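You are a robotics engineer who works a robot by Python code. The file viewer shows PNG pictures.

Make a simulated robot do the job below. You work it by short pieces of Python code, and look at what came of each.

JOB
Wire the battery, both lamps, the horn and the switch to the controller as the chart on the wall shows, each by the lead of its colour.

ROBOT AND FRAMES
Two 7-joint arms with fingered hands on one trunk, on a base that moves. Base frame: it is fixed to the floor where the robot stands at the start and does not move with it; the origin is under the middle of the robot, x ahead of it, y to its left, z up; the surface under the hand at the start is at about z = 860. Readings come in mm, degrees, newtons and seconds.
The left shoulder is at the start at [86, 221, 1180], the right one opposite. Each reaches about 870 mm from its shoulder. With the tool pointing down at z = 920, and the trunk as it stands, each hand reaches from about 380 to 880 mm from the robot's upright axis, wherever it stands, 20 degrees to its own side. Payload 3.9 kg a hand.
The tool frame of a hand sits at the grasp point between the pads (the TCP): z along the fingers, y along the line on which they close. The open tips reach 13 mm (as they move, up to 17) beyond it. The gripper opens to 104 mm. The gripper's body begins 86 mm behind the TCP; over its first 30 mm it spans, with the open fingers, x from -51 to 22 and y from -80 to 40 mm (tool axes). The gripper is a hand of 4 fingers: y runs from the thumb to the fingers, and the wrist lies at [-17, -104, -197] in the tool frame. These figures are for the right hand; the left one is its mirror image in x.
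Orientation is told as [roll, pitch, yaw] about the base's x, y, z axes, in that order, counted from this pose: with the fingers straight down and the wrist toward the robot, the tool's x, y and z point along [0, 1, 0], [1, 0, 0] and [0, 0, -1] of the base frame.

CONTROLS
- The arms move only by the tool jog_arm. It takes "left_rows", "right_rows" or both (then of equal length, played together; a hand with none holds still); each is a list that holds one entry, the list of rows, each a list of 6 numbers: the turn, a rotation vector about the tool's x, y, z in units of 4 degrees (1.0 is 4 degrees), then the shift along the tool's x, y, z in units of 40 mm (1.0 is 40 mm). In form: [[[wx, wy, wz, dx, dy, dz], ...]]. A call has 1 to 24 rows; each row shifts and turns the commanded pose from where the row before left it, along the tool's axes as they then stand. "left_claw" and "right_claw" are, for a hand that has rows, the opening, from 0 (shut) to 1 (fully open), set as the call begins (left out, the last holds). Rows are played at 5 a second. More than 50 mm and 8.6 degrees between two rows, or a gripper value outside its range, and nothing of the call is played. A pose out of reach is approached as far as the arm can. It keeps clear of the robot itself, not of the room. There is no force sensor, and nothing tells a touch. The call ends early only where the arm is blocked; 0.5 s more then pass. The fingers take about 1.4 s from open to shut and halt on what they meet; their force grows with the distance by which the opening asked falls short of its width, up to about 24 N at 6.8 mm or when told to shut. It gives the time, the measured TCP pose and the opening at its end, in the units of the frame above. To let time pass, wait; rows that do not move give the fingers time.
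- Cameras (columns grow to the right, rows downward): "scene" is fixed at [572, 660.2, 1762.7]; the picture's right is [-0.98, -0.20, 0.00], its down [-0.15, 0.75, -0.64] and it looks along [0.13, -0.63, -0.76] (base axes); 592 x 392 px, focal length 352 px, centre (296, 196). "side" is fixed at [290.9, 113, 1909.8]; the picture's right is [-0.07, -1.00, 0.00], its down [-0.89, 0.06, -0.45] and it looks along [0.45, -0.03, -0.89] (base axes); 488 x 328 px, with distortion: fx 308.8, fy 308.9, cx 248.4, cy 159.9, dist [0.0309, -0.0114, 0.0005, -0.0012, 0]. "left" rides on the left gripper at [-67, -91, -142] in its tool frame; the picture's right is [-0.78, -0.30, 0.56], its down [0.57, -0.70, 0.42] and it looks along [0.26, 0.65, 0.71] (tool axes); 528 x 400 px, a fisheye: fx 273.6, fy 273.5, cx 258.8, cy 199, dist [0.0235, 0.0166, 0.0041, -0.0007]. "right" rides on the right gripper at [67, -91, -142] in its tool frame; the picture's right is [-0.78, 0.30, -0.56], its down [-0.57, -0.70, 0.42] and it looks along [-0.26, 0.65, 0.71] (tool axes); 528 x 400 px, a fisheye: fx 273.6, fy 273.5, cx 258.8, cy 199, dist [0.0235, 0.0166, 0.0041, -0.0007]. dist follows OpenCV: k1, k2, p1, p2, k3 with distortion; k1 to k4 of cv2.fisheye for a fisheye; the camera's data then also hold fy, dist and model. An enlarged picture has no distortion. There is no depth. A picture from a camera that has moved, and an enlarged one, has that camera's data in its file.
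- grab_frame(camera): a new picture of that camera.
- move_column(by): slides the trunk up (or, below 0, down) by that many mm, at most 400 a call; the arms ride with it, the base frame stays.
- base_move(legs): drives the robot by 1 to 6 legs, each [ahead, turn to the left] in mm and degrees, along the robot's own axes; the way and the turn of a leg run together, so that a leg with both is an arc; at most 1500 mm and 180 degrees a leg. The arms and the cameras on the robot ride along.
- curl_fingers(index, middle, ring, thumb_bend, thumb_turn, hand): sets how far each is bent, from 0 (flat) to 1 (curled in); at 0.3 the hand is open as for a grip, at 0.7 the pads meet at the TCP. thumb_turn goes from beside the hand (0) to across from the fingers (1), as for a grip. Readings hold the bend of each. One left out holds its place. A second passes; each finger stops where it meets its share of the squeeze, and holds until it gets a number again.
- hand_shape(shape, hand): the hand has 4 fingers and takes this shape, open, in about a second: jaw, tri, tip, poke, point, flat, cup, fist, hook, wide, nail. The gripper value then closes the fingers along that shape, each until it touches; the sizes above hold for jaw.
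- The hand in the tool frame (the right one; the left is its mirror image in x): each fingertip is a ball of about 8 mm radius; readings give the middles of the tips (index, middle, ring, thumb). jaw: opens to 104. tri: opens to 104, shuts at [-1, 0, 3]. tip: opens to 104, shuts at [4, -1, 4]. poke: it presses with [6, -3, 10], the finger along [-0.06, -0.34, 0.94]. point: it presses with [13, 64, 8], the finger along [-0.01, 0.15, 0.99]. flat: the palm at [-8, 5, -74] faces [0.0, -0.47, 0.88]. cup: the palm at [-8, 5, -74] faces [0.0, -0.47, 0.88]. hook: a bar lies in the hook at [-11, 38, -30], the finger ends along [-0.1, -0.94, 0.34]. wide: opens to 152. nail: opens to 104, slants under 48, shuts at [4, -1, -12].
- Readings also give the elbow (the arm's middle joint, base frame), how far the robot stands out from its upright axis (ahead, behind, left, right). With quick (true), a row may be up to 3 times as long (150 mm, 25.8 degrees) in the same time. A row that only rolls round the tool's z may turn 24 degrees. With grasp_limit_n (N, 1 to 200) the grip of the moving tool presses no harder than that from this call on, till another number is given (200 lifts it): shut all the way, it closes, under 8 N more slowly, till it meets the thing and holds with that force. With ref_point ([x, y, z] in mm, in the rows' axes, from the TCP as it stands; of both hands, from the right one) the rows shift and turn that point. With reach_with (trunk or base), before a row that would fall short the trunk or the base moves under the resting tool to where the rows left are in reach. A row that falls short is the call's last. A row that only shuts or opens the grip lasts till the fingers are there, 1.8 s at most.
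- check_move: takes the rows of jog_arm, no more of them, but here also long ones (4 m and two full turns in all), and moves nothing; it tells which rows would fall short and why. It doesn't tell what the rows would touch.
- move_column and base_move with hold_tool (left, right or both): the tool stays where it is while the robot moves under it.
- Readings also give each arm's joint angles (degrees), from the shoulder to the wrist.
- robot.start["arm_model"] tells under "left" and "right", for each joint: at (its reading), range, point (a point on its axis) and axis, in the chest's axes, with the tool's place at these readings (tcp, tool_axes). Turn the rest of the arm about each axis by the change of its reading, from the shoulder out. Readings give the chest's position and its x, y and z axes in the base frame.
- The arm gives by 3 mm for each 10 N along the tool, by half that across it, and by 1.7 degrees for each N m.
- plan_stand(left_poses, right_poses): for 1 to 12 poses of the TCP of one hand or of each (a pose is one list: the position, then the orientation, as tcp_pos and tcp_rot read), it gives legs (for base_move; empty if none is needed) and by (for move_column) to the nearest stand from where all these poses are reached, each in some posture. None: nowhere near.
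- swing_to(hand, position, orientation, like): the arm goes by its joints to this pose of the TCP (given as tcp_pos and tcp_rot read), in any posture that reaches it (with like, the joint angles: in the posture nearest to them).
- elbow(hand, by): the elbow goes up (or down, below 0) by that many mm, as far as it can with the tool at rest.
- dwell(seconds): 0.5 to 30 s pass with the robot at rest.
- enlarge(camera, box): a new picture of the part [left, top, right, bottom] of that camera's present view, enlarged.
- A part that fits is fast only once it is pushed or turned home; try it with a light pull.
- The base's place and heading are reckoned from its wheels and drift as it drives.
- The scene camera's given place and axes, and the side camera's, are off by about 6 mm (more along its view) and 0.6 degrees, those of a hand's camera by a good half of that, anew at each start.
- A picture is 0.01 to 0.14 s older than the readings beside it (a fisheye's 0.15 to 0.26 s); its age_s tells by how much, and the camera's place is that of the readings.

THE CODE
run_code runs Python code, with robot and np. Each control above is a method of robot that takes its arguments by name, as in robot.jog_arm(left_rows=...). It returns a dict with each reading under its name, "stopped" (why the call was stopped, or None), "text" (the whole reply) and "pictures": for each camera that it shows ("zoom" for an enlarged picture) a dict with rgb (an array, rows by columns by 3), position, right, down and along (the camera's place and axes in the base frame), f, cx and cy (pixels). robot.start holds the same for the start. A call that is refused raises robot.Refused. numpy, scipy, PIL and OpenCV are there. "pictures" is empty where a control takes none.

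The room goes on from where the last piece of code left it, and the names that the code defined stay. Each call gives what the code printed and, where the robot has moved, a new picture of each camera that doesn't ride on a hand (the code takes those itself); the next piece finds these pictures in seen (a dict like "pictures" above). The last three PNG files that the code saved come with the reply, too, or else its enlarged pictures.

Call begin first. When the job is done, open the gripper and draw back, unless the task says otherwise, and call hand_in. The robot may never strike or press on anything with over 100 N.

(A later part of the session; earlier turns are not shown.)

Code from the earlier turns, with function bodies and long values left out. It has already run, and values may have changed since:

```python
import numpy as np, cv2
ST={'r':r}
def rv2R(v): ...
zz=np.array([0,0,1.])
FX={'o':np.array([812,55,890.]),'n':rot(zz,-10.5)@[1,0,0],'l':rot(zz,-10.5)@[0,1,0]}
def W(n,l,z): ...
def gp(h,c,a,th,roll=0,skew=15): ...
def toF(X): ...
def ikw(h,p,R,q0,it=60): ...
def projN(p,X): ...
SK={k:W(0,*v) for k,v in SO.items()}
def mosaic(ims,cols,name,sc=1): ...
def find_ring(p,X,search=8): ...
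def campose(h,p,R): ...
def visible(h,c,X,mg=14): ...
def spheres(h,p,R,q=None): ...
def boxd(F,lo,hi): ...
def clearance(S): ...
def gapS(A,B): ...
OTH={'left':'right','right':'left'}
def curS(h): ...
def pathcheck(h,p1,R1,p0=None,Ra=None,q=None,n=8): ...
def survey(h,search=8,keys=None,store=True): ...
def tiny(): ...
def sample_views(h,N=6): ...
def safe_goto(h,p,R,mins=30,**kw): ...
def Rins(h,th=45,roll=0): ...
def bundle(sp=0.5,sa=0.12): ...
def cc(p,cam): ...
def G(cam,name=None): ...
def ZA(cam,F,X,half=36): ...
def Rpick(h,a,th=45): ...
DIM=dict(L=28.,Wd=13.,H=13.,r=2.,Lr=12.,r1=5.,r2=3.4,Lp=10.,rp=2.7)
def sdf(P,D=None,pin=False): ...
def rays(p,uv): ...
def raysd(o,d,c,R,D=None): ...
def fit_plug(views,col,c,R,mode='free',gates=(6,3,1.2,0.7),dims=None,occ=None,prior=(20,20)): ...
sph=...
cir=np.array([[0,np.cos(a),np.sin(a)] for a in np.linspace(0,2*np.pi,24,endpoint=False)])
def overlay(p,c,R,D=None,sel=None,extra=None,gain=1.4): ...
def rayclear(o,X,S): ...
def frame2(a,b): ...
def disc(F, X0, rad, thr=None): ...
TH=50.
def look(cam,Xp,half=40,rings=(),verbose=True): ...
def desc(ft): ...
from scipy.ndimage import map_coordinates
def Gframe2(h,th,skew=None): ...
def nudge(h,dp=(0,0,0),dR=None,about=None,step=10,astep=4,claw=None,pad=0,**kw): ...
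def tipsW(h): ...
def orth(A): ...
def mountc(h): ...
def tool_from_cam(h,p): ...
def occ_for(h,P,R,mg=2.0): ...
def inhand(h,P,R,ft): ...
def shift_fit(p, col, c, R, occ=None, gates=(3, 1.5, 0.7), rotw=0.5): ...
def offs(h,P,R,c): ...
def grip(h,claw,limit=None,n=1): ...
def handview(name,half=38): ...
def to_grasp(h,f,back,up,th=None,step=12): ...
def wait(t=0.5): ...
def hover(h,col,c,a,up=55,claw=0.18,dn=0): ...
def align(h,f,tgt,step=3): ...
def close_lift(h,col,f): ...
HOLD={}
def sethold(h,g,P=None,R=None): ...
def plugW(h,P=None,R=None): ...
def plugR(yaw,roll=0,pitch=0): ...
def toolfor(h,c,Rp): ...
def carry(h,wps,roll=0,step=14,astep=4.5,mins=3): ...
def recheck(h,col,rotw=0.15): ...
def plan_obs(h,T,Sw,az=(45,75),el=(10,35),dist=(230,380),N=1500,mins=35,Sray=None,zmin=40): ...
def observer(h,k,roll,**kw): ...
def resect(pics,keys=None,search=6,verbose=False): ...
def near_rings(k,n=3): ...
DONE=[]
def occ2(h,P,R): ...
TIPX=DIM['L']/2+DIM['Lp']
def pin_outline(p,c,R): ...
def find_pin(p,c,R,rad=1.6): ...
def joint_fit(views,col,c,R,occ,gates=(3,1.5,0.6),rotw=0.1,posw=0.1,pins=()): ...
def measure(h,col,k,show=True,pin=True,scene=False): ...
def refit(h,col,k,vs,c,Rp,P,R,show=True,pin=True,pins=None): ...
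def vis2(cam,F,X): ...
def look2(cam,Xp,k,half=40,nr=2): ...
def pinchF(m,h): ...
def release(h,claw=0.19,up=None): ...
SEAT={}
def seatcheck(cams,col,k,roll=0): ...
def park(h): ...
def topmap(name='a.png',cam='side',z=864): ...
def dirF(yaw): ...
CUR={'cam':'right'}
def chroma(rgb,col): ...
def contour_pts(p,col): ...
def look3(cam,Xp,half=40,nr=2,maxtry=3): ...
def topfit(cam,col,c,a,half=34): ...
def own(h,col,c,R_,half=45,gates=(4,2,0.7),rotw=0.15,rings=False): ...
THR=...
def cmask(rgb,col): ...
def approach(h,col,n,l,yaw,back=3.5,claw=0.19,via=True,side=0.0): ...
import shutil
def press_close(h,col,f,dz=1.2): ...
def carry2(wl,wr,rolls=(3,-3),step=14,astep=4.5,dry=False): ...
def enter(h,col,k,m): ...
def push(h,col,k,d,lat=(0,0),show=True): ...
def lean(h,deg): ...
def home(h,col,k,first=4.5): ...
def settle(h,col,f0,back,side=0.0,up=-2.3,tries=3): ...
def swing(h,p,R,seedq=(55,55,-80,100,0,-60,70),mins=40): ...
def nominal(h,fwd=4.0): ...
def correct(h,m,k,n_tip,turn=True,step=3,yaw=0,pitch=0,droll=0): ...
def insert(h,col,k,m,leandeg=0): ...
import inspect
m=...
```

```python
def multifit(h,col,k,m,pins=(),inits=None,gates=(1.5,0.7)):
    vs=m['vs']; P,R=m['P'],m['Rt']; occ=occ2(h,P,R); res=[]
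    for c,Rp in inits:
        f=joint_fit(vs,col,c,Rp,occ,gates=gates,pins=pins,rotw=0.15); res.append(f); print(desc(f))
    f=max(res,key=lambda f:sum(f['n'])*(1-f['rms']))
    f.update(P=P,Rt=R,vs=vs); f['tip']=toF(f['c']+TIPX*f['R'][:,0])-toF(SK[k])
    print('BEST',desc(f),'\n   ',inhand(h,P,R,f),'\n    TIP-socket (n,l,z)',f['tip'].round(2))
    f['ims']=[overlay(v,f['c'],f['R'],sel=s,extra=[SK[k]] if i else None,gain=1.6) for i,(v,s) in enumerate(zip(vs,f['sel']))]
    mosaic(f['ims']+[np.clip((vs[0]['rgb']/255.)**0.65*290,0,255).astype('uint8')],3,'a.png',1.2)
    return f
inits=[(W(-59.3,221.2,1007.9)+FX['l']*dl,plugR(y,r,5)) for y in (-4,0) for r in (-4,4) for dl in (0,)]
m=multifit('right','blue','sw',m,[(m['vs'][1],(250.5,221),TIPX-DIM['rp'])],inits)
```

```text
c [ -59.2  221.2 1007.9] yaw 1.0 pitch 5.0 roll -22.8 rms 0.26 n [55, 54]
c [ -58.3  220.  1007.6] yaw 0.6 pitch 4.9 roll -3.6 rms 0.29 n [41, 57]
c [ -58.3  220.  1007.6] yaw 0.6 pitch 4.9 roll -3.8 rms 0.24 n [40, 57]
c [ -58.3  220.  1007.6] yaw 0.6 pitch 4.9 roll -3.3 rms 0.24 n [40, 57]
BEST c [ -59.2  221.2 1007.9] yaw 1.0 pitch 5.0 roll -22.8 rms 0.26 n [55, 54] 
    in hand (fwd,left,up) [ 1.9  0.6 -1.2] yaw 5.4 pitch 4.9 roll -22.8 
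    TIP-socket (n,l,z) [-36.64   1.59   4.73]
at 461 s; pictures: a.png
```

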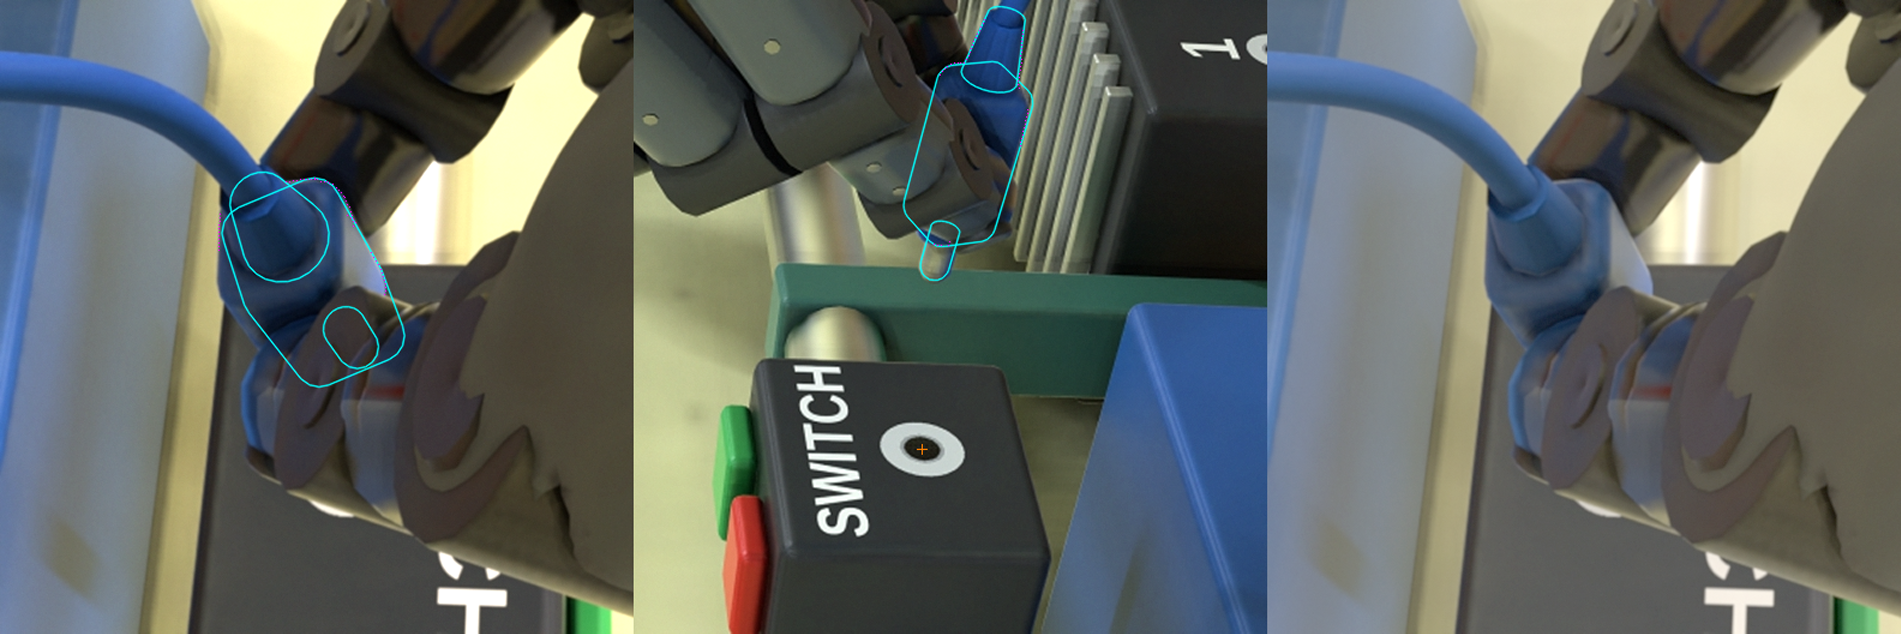

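```python
m=multifit('right','blue','sw',m,[(m['vs'][1],(250.5,221),TIPX-DIM['rp'])],[(W(-58.3,220,1007.6),plugR(0.6,-3.5,5))])
```

```text
c [ -58.3  220.  1007.6] yaw 0.6 pitch 4.9 roll -3.5 rms 0.24 n [41, 57]
BEST c [ -58.3  220.  1007.6] yaw 0.6 pitch 4.9 roll -3.5 rms 0.24 n [41, 57] 
    in hand (fwd,left,up) [ 2.9 -0.5 -1.5] yaw 5.0 pitch 4.9 roll -3.5 
    TIP-socket (n,l,z) [-35.72   0.27   4.41]
at 461 s; pictures: a.png
```

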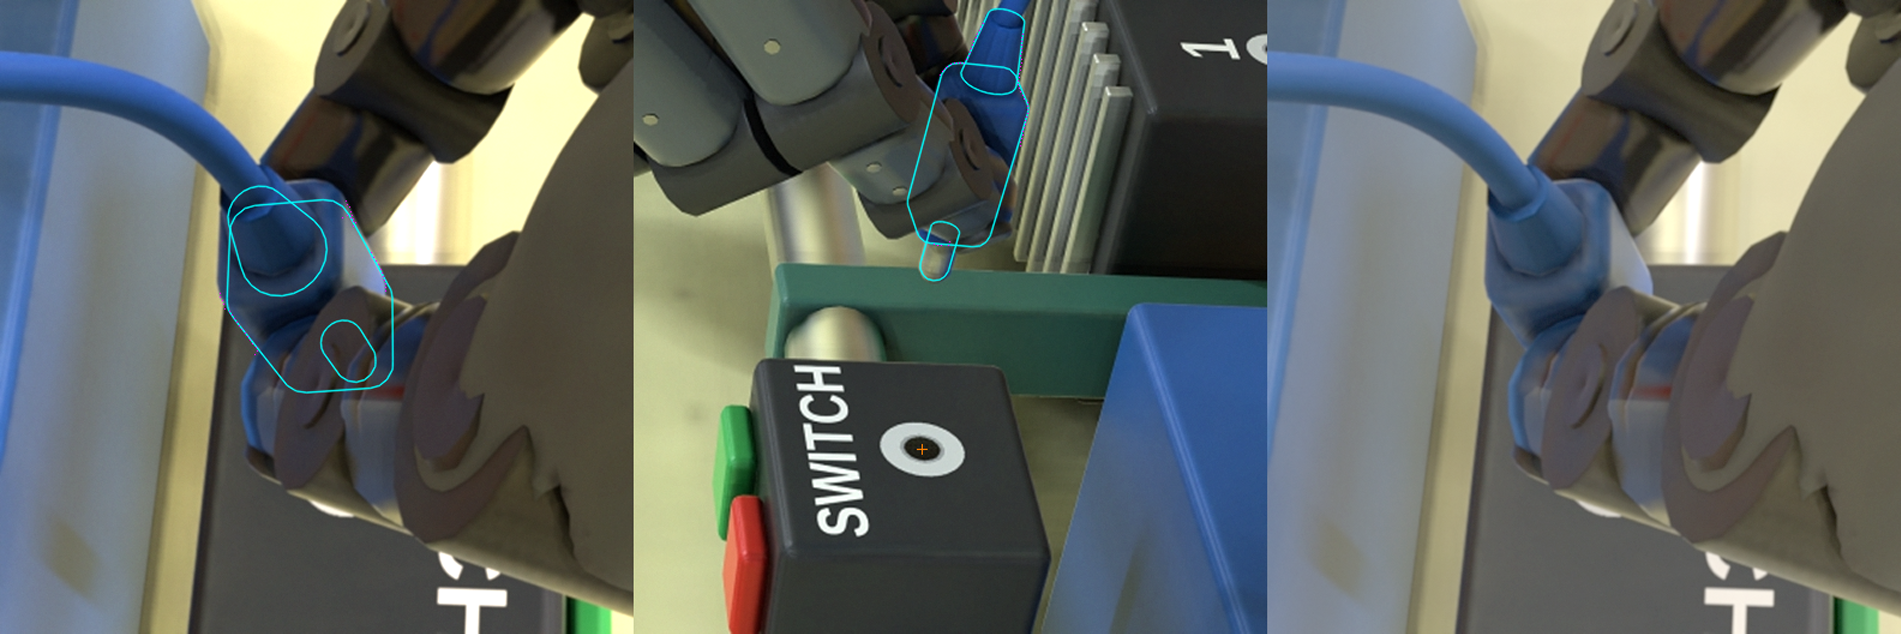

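```python
m=multifit('right','blue','sw',m,[(m['vs'][1],(250.5,221),TIPX-DIM['rp'])],[(W(-59.6,221.8,1007.6),plugR(0.6,-3.5,5))],gates=(0.8,0.6))
```

```text
c [ -59.2  221.2 1007.9] yaw 0.7 pitch 4.9 roll -21.9 rms 0.24 n [46, 54]
BEST c [ -59.2  221.2 1007.9] yaw 0.7 pitch 4.9 roll -21.9 rms 0.24 n [46, 54] 
    in hand (fwd,left,up) [ 2.   0.6 -1.2] yaw 5.2 pitch 4.9 roll -21.9 
    TIP-socket (n,l,z) [-36.58   1.5    4.71]
at 461 s; pictures: a.png
```

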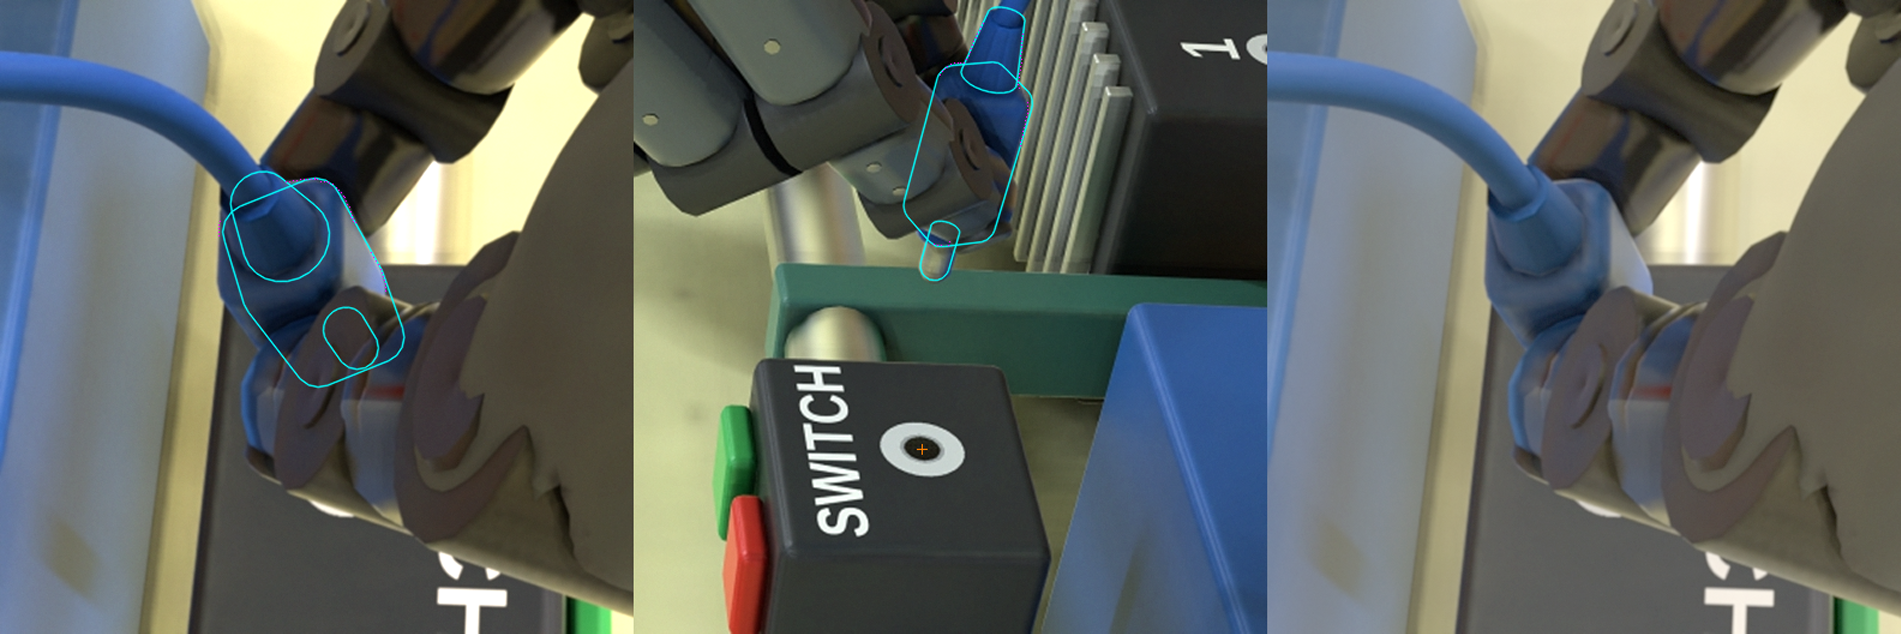

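```python
from scipy.ndimage import gaussian_filter1d
def parts():
    ex=np.array([1,0,0.]); D=DIM; hb=np.array([D['L'],D['Wd'],D['H']])/2-D['r']
    body=np.vstack([hb*[i,j,k]+D['r']*sph for i in(-1,1) for j in(-1,1) for k in(-1,1)])
    rel=np.vstack([cir*D['r1']-ex*D['L']/2,cir*D['r2']-ex*(D['L']/2+D['Lr'])])
    pin=np.vstack([cir*D['rp']+ex*D['L']/2,sph*D['rp']+ex*(D['L']/2+D['Lp']-D['rp'])])
    return body,rel,pin
PARTS=parts()
def silh(p,c,R,sp=0.55):
    sc=p['f']/((c-p['position'])@p['along']); out=[]; hulls=[]
    for S in PARTS:
        uv=projN(p,c+S@R.T).astype('float32'); idx=cv2.convexHull(uv,returnPoints=False)[:,0]; hulls.append((uv[idx],S[idx]))
    for j,(hl,X) in enumerate(hulls):
        hc=np.vstack([hl,hl[:1]]); Xc=np.vstack([X,X[:1]]); s=np.r_[0,np.cumsum(np.linalg.norm(np.diff(hc,axis=0),axis=1))]
        t=np.arange(0,s[-1],sp*sc); it=lambda A,t:np.column_stack([np.interp(t%s[-1],s,A[:,k]) for k in range(A.shape[1])])
        uv=it(hc,t); P=it(Xc,t); tg=it(hc,t+0.4*sc)-it(hc,t-0.4*sc); nr=np.c_[tg[:,1],-tg[:,0]]; nr/=np.linalg.norm(nr,axis=1)[:,None]+1e-9
        nr*=np.sign(((uv-hl.mean(0))*nr).sum(1))[:,None]
        keep=np.ones(len(uv),bool)
        for j2,(h2,_) in enumerate(hulls):
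            if j2!=j: keep&=np.array([cv2.pointPolygonTest(h2,(float(a),float(b)),True)<-0.4*sc for a,b in uv])
        if j==1: keep&=P[:,0]>-DIM['L']/2-DIM['Lr']+1.2
        out.append((uv[keep],nr[keep],P[keep],np.full(keep.sum(),j)))
    return [np.concatenate([o[k] for o in out]) for k in range(4)]+[sc]
def edge_fit(views,col,c,R,occ=None,sp=(1.5,1.5,1.5),sr=(4,4,4),svs=None,rng_=6.0,pinw=2.0,seed=0,iters=3,nmax=None):
    rg=np.random.default_rng(seed); nv=len(views); svs=svs or [0.15 if v.get('rings') else 1.0 for v in views]
    sig=np.r_[sp,sr,np.repeat(svs,2)].astype(float); x=np.zeros(6+2*nv); B=np.column_stack([FX['n'],FX['l'],zz])
    un=lambda x:(c+B@x[:3],R@rv2R(np.radians(x[3:6])))
    IM=[cv2.GaussianBlur(np.log(v['rgb'].astype('float32')+15),(0,0),1.1) for v in views]
    CM=[]
    for v in views:
        CUR['cam']=v.get('cam','right'); CM.append(cmask(v['rgb'],col))
    ds=np.arange(-rng_,rng_+.01,0.1)
    for it,(bl,spread) in enumerate([(0.45,1.0),(0.25,0.35),(0.12,0.12)][3-iters:]):
        cn,Rn=un(x); Js=[];Ss=[];keepuv=[]
        for i,v in enumerate(views):
            uv,nr,P,part,sc=silh(v,cn,Rn); H_,W_=v['rgb'].shape[:2]
            uvs=uv+x[6+2*i:8+2*i]*sc
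            k=(uvs[:,0]>6)&(uvs[:,1]>6)&(uvs[:,0]<W_-6)&(uvs[:,1]<H_-6)
            ko=occ(v,uv,nr) if occ else np.ones(len(uv),bool)
            if i>0: ko|=(part==2)&(P[:,0]>DIM['L']/2+2.5)
            k&=ko
            if nmax is not None: k&=((cn+P@Rn.T-W(0,0,0))@FX['n']<nmax)
            uv,uvs,nr,P,part=uv[k],uvs[k],nr[k],P[k],part[k]; keepuv.append(uvs)
            if len(uv)==0: continue
            J=np.zeros((len(uv),len(x))); u0=projN(v,cn+P@Rn.T)
            for a in range(6):
                e=np.zeros(len(x)); e[a]=0.1; c2,R2=un(x+e); J[:,a]=((projN(v,c2+P@R2.T)-u0)*nr).sum(1)/0.1/sc
            J[:,6+2*i:8+2*i]=nr; tg=np.c_[nr[:,1],-nr[:,0]]
            prof=0
            for tt in (-0.25,0,0.25):
                Q=uvs[:,None]+ds[None,:,None]*sc*nr[:,None]+tt*sc*tg[:,None]
                prof=prof+np.stack([map_coordinates(IM[i][...,ch],[Q[...,1],Q[...,0]],order=1,mode='nearest') for ch in range(3)],-1)/3
            g=np.gradient(prof,axis=1)/(0.1*sc); gm=g.mean(-1,keepdims=True); gn=np.sqrt((gm[...,0]**2)+6*((g-gm)**2).mean(-1))
            from scipy.ndimage import maximum_filter1d
            mx=maximum_filter1d(gn,11,axis=1); S=(gn/(mx+1e-4))**3*np.tanh(mx/0.045)
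            Q=uvs[:,None]+ds[None,:,None]*sc*nr[:,None]; cm=map_coordinates(CM[i],[Q[...,1],Q[...,0]],order=1,mode='nearest')
            ins=np.roll(cm,8,axis=1); ous=np.roll(cm,-8,axis=1); wc=0.35+0.35*(ins>0)+0.3*np.clip((ins-ous)/0.08,0,1)
            wc=np.where((part==2)[:,None],pinw*0.8,wc)
            Ss.append(gaussian_filter1d(S*wc,bl/0.1,axis=1)*(1+bl*2)); Js.append(J)
        J=np.vstack(Js); S=np.vstack(Ss); ar=np.arange(len(J))[None]
        def score(X):
            d=((X-x)@J.T+rng_)/0.1; i0=np.clip(np.floor(d).astype(int),0,len(ds)-2); fr=np.clip(d-i0,0,1)
            return (S[ar,i0]*(1-fr)+S[ar,i0+1]*fr).sum(1)-0.9*((X/sig)**2).sum(1)
        mu=x.copy(); Cv=np.diag((sig*spread)**2)
        for j in range(22 if it==0 else 12):
            X=rg.multivariate_normal(mu,Cv,2500 if (it==0 and j<6) else 700); X[0]=mu; s=score(X); el=X[np.argsort(-s)[:70]]
            Cv=0.75*np.cov((el-0.7*el.mean(0)-0.3*mu).T,bias=True)+0.25*Cv+np.outer(el.mean(0)-mu,el.mean(0)-mu)*0.4; mu=el.mean(0)
        sc_=float(score(mu[None])[0]); x=mu
    cn,Rn=un(x)
    return dict(c=cn,R=Rn,rms=sc_/len(J),n=[len(k) for k in keepuv],sel=keepuv,sh=x[6:].reshape(-1,2),score=sc_)
def shiftv(v,sh,c):
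    q=dict(v); q['position']=v['position']-sh[0]*v['right']-sh[1]*v['down']; return q
def refitE(h,col,k,vs,c,Rp,P,R,show=True,**kw):
    f=edge_fit(vs,col,c,Rp,occ2(h,P,R),**kw)
    vs2=[shiftv(v,s,f['c']) for v,s in zip(vs,f['sh'])]; P=P+vs2[0]['position']-vs[0]['position']
    f.update(P=P,Rt=R,vs=vs,vs2=vs2); f['tip']=toF(f['c']+TIPX*f['R'][:,0])-toF(SK[k])
    print(desc(f),'\n   ',inhand(h,P,R,f),'\n    TIP-socket (n,l,z)',f['tip'].round(2),'rings',[v['rings'] for v in vs],'shifts',f['sh'].round(1).tolist())
    f['ims']=[overlay(v,f['c'],f['R'],sel=np.clip(s,0,v['rgb'].shape[0]-1),extra=[SK[k]] if i else None,gain=1.6) for i,(v,s) in enumerate(zip(vs2,f['sel']))]
    if show: mosaic(f['ims']+[np.clip((vs[1]['rgb']/255.)**0.65*290,0,255).astype('uint8')],len(vs)+1 if len(vs)==2 else 2,'a.png',1.2)
    return f
import time; t=time.time()
P0,R0=tool_from_cam('right',m['vs'][0])
m2=refitE('right','blue','sw',m['vs'],W(-59.4,221.3,1007),plugR(0,-4,3),P0,R0); print(time.time()-t)
```

```text
c [ -59.3  221.7 1008.2] yaw 0.2 pitch 5.3 roll -3.6 rms 0.80 n [62, 84] 
    in hand (fwd,left,up) [ 1.5  1.2 -2.3] yaw 4.7 pitch 5.3 roll -3.6 
    TIP-socket (n,l,z) [-36.69   1.77   5.16] rings [[], ['1', 'sw']] shifts [[-1.4, -0.2], [-0.0, 0.0]]
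1.23331880569458
at 461 s; pictures: a.png
```

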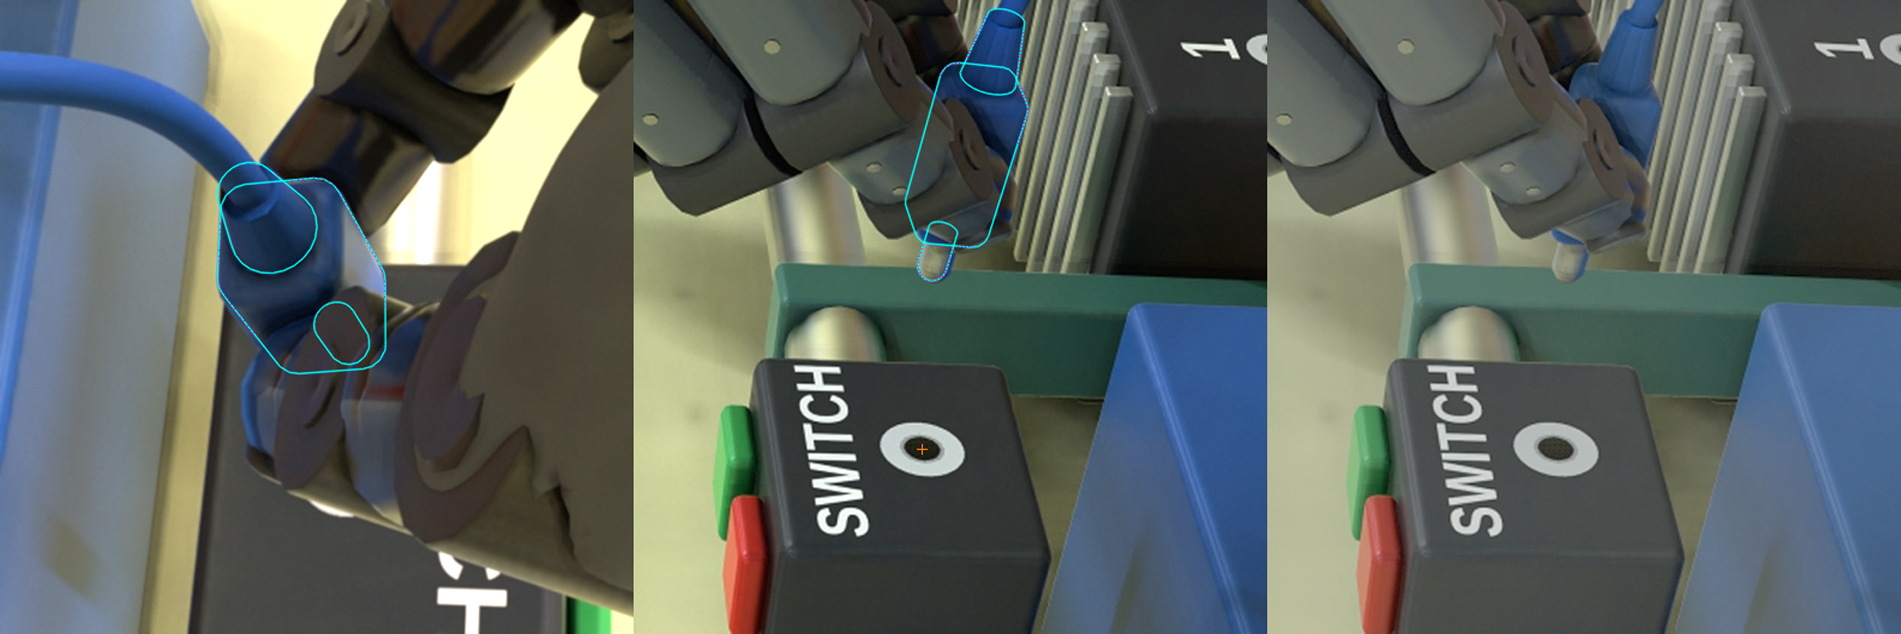

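```python
def measure(h,col,k,show=True,pin=True,scene=False,**kw):
    c,Rp=plugW(h)
    zw=look2(h,c,k,45); P,R=tool_from_cam(h,zw); c,Rp=plugW(h,P,R)
    zo=look2(OTH[h],(c+SK[k])/2+Rp[:,0]*5,k,36); vs=[zw,zo]
    if scene: vs.append(look2('scene',(c+SK[k])/2,k,32))
    kw.setdefault('sp',(2.0,1.5,1.5)); kw.setdefault('sr',(3,3,3))
    return refitE(h,col,k,vs,c,Rp,P,R,show,nmax=-0.8,**kw)
m=m2; sethold('right',m)
q=np.array(ST['r']['right_joint angles'])
for pt in (0,3,5,7):
    p,R=toolfor('right',W(-13.4,220,1005),plugR(0,-4,pt)); q2,e,mg,_=ikw('right',p,R,q); S=spheres('right',p,R,q2)
    F=np.array([np.r_[toF(s[:3]),s[3]] for s in S]); k=(F[:,0]+F[:,3]>-6)
    print(pt,clearance(S),mg); print(F[k].round(1))
```

```text
0 {'table': np.float64(138.6269286179579), 'dev': np.float64(1.7125885841059283), 'wall': np.float64(89.71258858410593)} 29.38855465173652
[[ -12.7  240.3 1008.     8. ]
 [ -14.1  222.9 1063.7    9. ]]
3 {'table': np.float64(138.42452147136999), 'dev': np.float64(1.872105894257949), 'wall': np.float64(89.87210589425794)} 29.259032478301044
[[ -12.9  240.3 1008.1    8. ]]
5 {'table': np.float64(138.28737949578772), 'dev': np.float64(1.9792817784089767), 'wall': np.float64(89.97928177840897)} 29.098430787582014
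[[ -13.   240.3 1008.1    8. ]]
7 {'table': np.float64(138.1486690465955), 'dev': np.float64(2.0869702429063466), 'wall': np.float64(90.08697024290635)} 28.88409705074055
[[ -13.1  240.3 1008.1    8. ]]
at 461 s; pictures: none, as the robot has not moved
```

```python
correct('right',m,'sw',-18,pitch=1); wait(); m=measure('right','blue','sw',show=False)
correct('right',m,'sw',-7,step=2,pitch=1); wait(); m=measure('right','blue','sw')
```

```text
c [ -40.4  220.1 1004.6] yaw 0.6 pitch 1.4 roll -5.3 rms 0.83 n [63, 86] 
    in hand (fwd,left,up) [ 1.4  0.8 -2. ] yaw 5.2 pitch 5.7 roll -5.5 
    TIP-socket (n,l,z) [-17.72   0.39   0.06] rings [[], ['1', 'sw']] shifts [[-0.5, 0.2], [-0.0, 0.0]]
c [ -29.5  219.8 1004.9] yaw 0.5 pitch 1.4 roll -5.9 rms 0.78 n [63, 84] 
    in hand (fwd,left,up) [ 1.3  0.7 -1.9] yaw 5.6 pitch 5.8 roll -6.2 
    TIP-socket (n,l,z) [-6.81 -0.03  0.34] rings [[], ['1', 'sw']] shifts [[-0.5, 0.2], [-0.0, 0.0]]
at 466 s; pictures: scene, side, a.png
```

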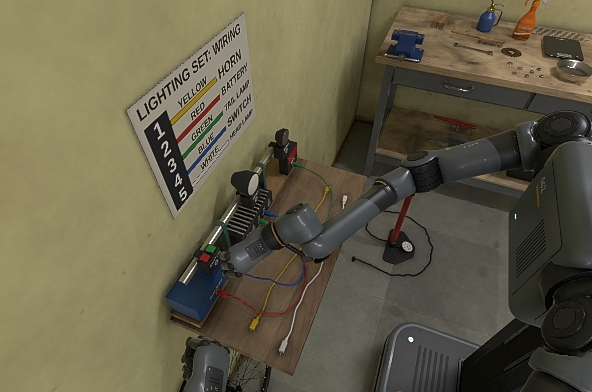

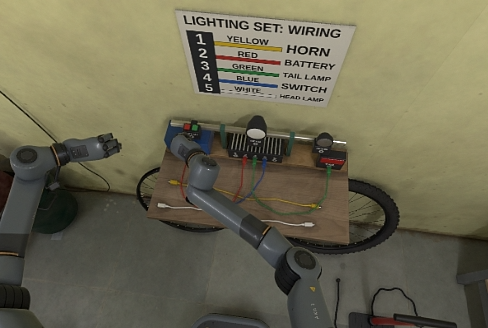

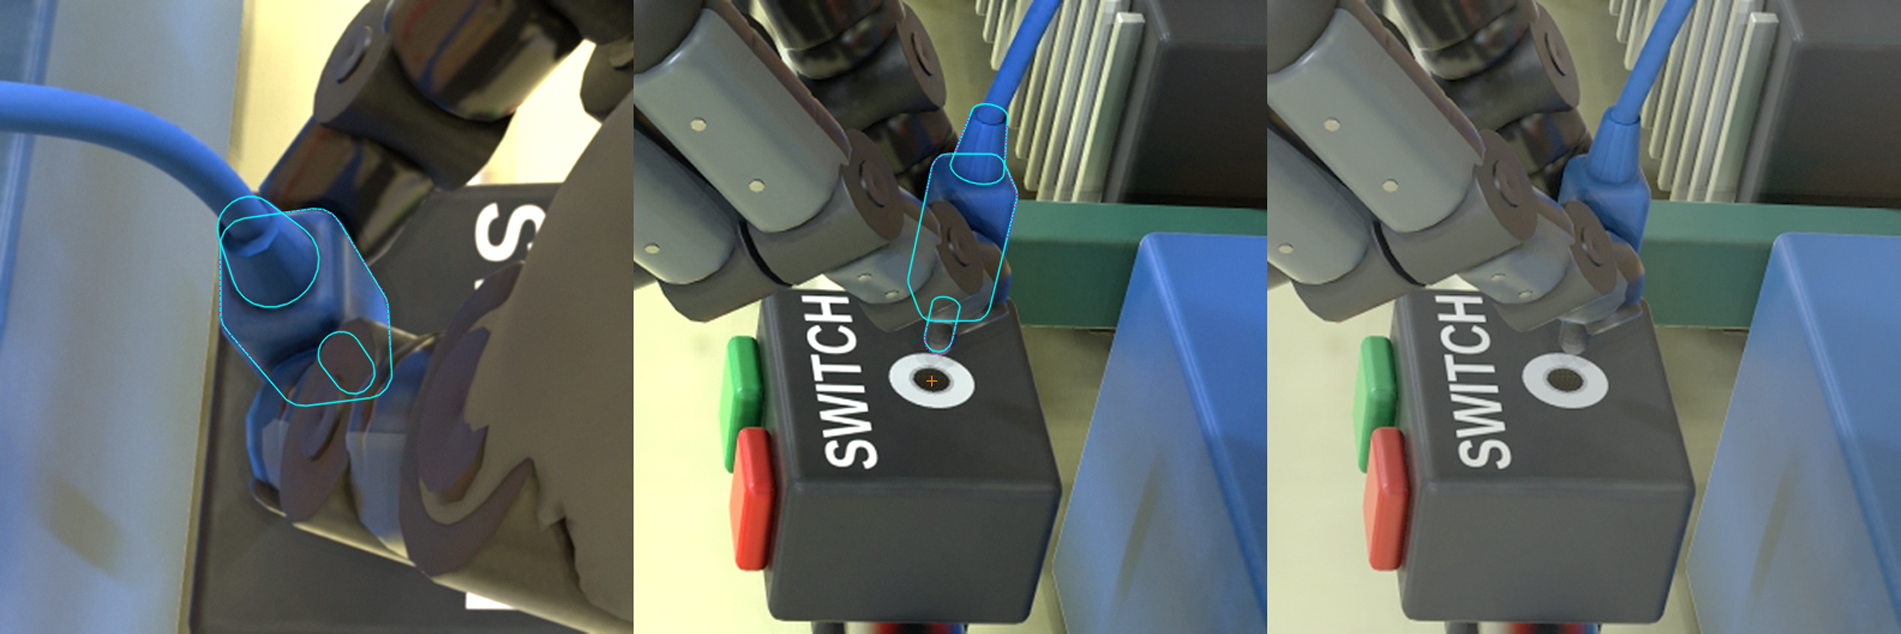

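```python
m=enter('right','blue','sw',m)
```

```text
c [ -20.4  218.5 1005.2] yaw 2.5 pitch 1.0 roll -6.3 rms 0.71 n [61, 74] 
    in hand (fwd,left,up) [ 0.9  0.7 -1.7] yaw 7.6 pitch 5.4 roll -6.7 
    TIP-socket (n,l,z) [ 2.22 -0.46  0.52] rings [[], ['1', 'horn']] shifts [[-1.1, 0.1], [-0.0, 0.0]]
pinch [ -21.22  217.91 1007.05]
at 469 s; pictures: scene, side, a.png
```

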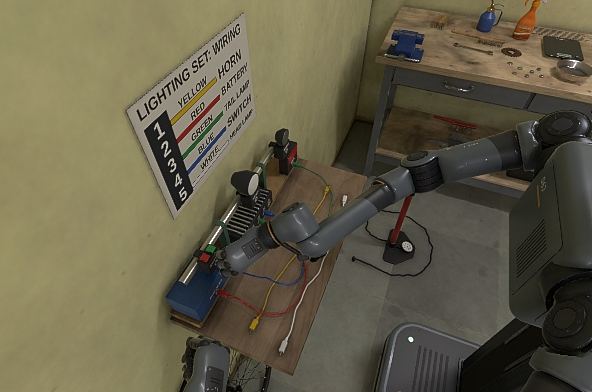

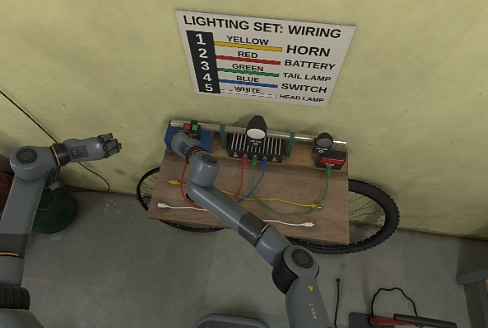

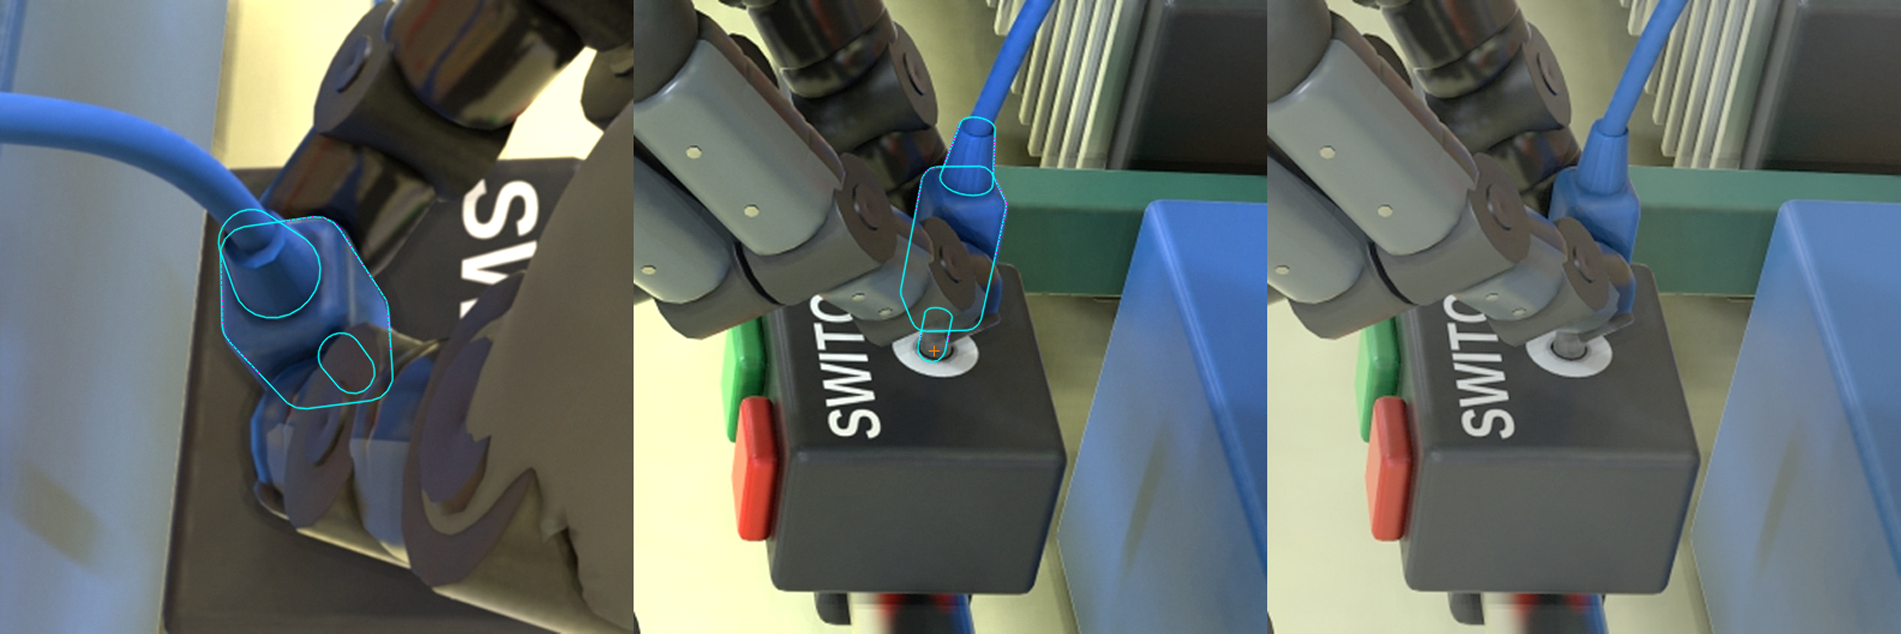

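```python
m=push('right','blue','sw',6,lat=(1.2,-0.3))
```

```text
c [ -18.5  221.1 1005.9] yaw 1.2 pitch -1.0 roll -6.2 rms 0.73 n [66, 75] 
    in hand (fwd,left,up) [-0.5  0.4 -2. ] yaw 6.3 pitch 3.4 roll -6.6 
    TIP-socket (n,l,z) [4.14 1.63 0.38] rings [[], ['1', 'head', 'horn']] shifts [[-0.3, 0.2], [-0.0, 0.0]]
6 pinch [ -17.87  220.71 1007.87] [7.1, 10.5, 3.5] [-1.4, -11.8, 3.4]
at 471 s; pictures: scene, side, a.png
```

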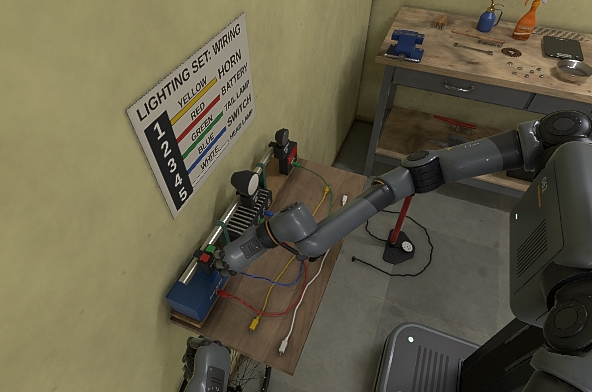

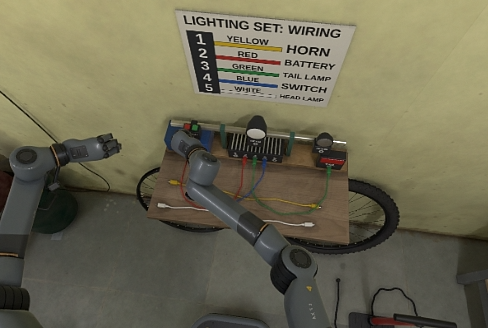

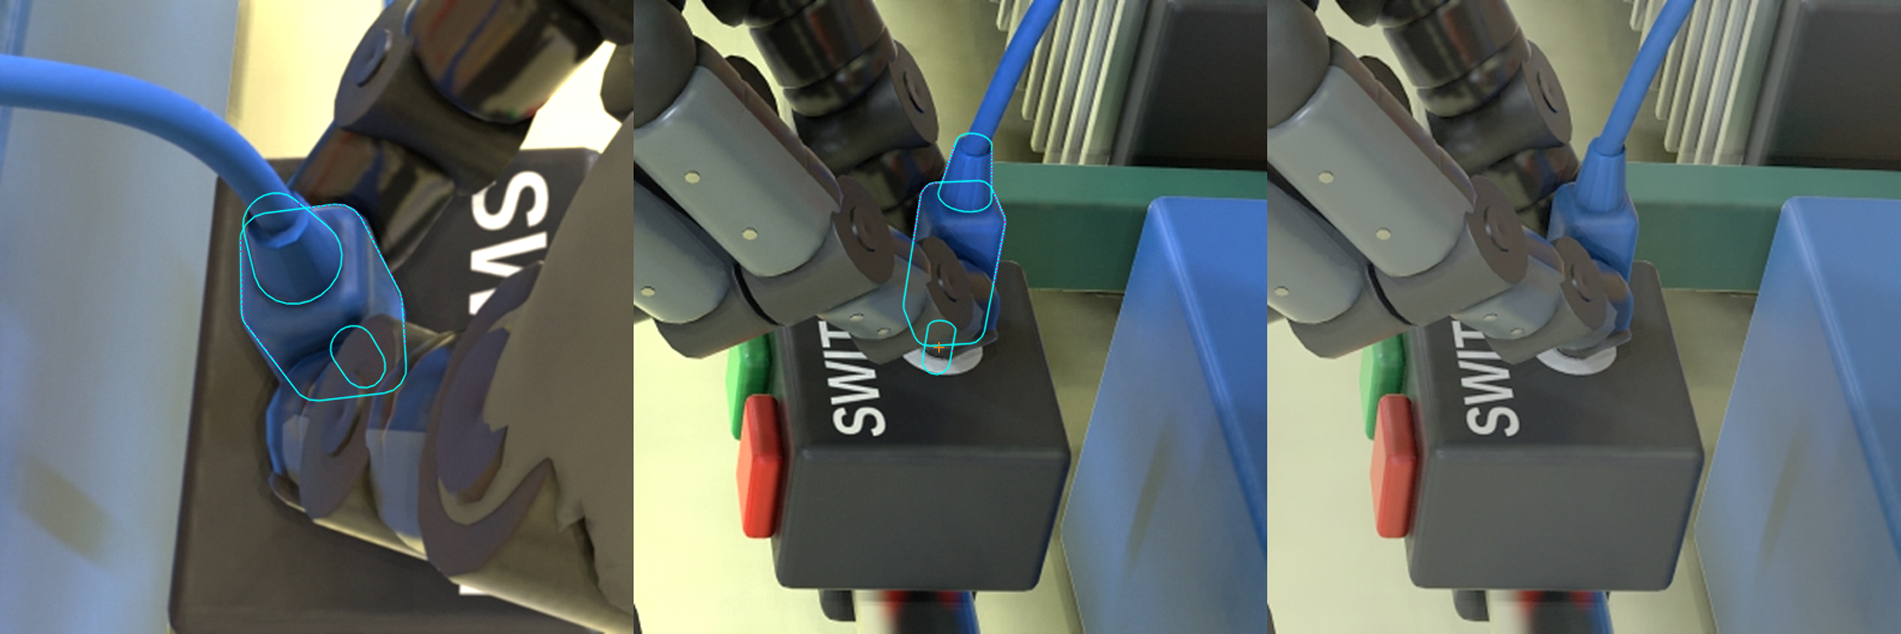

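```python
src=inspect.getsource(edge_fit)
src=src.replace("iters=3,nmax=None):","iters=3,nmax=None,tipk=None):")
src=src.replace("        def score(X):\n","""        if tipk is not None:
            tp=lambda x:(lambda cr:(toF(cr[0]+TIPX*cr[1][:,0])-toF(SK[tipk]))[1:])(un(x)); t0=tp(x); Jt=np.array([(tp(x+0.1*e)-t0)/0.1 for e in np.eye(len(x))])
        def score(X):
            pen=0 if tipk is None else 0.9*(((t0+(X-x)@Jt)/0.35)**2).sum(1)
""").replace("-0.9*((X/sig)**2).sum(1)","-0.9*((X/sig)**2).sum(1)-pen")
import linecache
def redefine(src,name):
    fn='<gen-%s-%d>'%(name,len(linecache.cache)); linecache.cache[fn]=(len(src),None,src.splitlines(True),fn); exec(compile(src,fn,'exec'),globals())
redefine(src,'edge_fit')
def push(h,col,k,d,lat=(0,0),show=True):
    r=nudge(h,FX['n']*d+FX['l']*lat[0]+zz*lat[1],step=1.3,pad=1); wait()
    m=measure(h,col,k,show=show,tipk=k,sp=(2.5,1.5,1.5)); sethold(h,m); print(d,'pinch',pinchF(m,h),r[h+'_fingertips'][0],r[h+'_fingertips'][3]); return m
m=home('right','blue','sw')
```

```text
c [ -13.7  220.3 1005.3] yaw -0.6 pitch -0.8 roll -8.4 rms 0.71 n [65, 69] 
    in hand (fwd,left,up) [-0.   0.2 -1.7] yaw 4.6 pitch 3.7 roll -8.5 
    TIP-socket (n,l,z) [ 8.93  0.11 -0.08] rings [[], ['1', 'head', 'horn']] shifts [[-0.7, -0.5], [-0.0, 0.0]]
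4.5 pinch [ -13.59  220.15 1007.06] [7.1, 10.5, 3.5] [-1.4, -11.8, 3.4]
c [ -13.7  220.3 1005.3] yaw -0.7 pitch -0.8 roll -9.6 rms 0.73 n [66, 68] 
    in hand (fwd,left,up) [-0.1 -0.3 -1.7] yaw 4.4 pitch 3.8 roll -9.7 
    TIP-socket (n,l,z) [ 8.98  0.03 -0.13] rings [[], ['1', 'head', 'horn']] shifts [[-0.5, 0.1], [0.0, -0.0]]
2.5 pinch [ -13.47  220.55 1006.92] [7.5, 10.0, 3.9] [-1.4, -11.8, 3.4]
c [ -13.3  219.4 1004.6] yaw 1.0 pitch 1.8 roll -10.3 rms 0.66 n [57, 61] 
    in hand (fwd,left,up) [ 1.3 -0.1 -0.1] yaw 6.2 pitch 6.2 roll -10.5 
    TIP-socket (n,l,z) [ 9.33 -0.16  0.18] rings [[], ['1', 'head']] shifts [[-0.8, 0.5], [-0.1, -0.0]]
-10 pinch [ -14.62  219.59 1004.79] [8.1, 11.0, 3.5] [-2.1, -9.7, 3.0]
c [ -13.3  220.3 1005. ] yaw -0.8 pitch 0.2 roll -11.4 rms 0.73 n [61, 62] 
    in hand (fwd,left,up) [ 0.6  0.6 -1.4] yaw 4.3 pitch 4.7 roll -11.5 
    TIP-socket (n,l,z) [ 9.34 -0.02  0.01] rings [[], ['1', 'head', 'horn']] shifts [[-1.1, -0.1], [-0.0, -0.0]]
8 pinch [ -13.85  219.76 1006.48] [8.3, 10.5, 4.3] [-1.8, -10.4, 2.8]
at 478 s; pictures: scene, side, a.png
```

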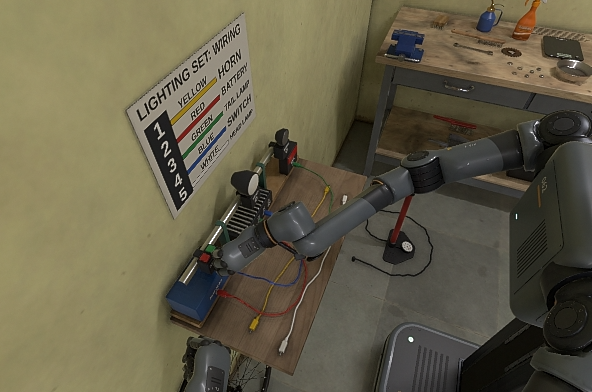

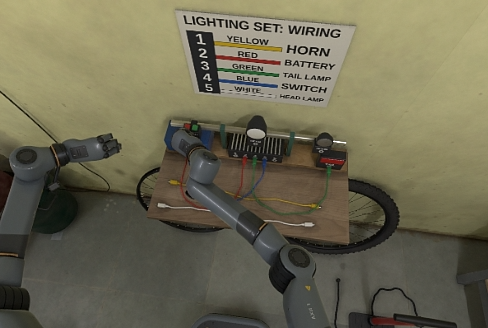

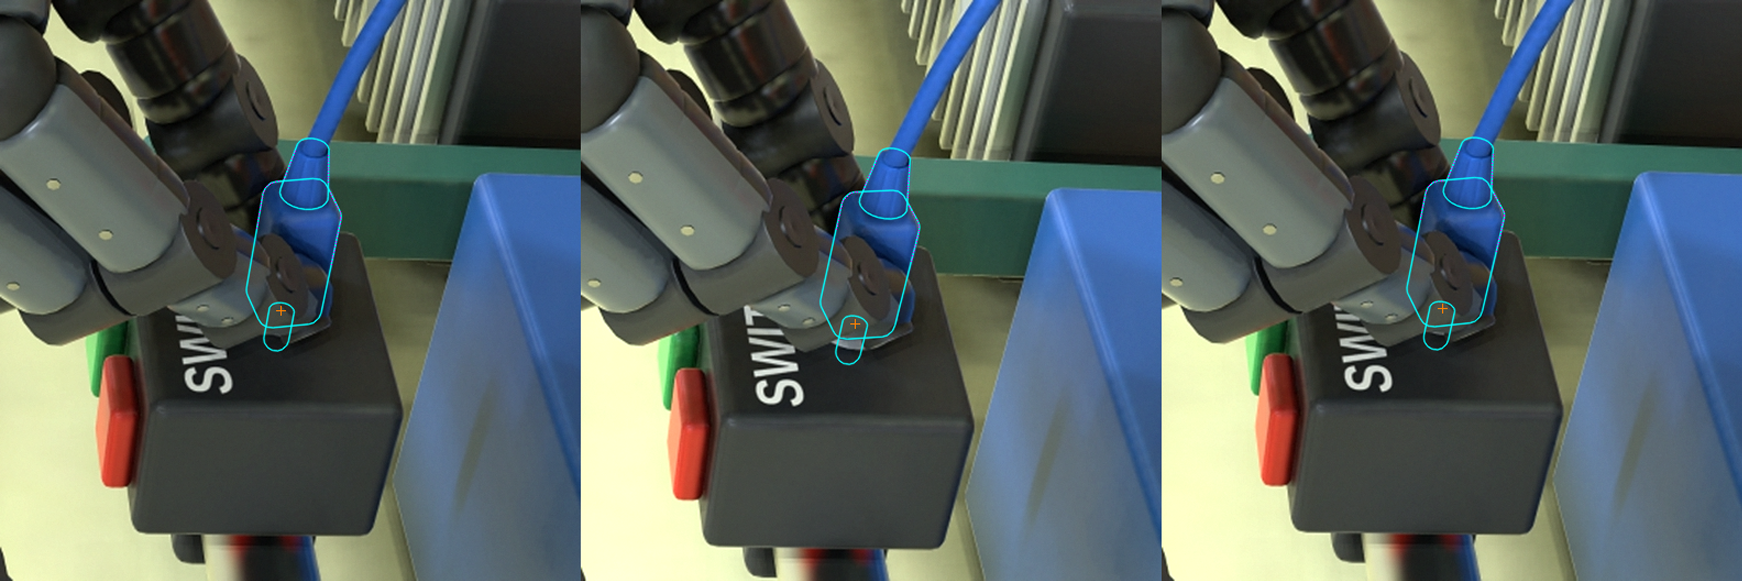

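```python
def seatcheck(cams,col,k,roll=0,show=True):
    c=SK[k]-FX['n']*DIM['L']/2; vs=[look2(cam,c,k,36) for cam in cams]
    f=edge_fit(vs,col,c,plugR(0,roll),None,sp=(2.5,0.7,0.7),sr=(12,2,2),nmax=-0.8,tipk=k)
    print(k,col,desc(f),'TIP',(toF(f['c']+TIPX*f['R'][:,0])-toF(SK[k])).round(2),[v['rings'] for v in vs],f['sh'].round(1).tolist())
    f['ims']=[overlay(shiftv(v,s_,c),f['c'],f['R']) for v,s_ in zip(vs,f['sh'])]; f['vs']=vs
    if show: mosaic(f['ims'],len(vs),'a.png',1.2)
    SEAT[k]=f; return f
nudge('right',-FX['n']*4.5,step=2); release('right',claw=0.19); DONE.append('sw')
f=seatcheck(['left','right'],'blue','sw',roll=-10)
```

```text
grip gap 19.5 [8.1, 16.3, 4.0] [0.2, -19.2, 2.2] [0.63, 0.93, 0.95, 0.63, 1.0]
sw blue c [ -13.7  220.3 1004.8] yaw -0.6 pitch 1.1 roll -8.2 rms 0.76 n [131, 105] TIP [9.02 0.13 0.1 ] [['1', 'head', 'horn'], []] [[-0.0, 0.1], [-1.5, 0.9]]
at 484 s; pictures: scene, side, a.png
```

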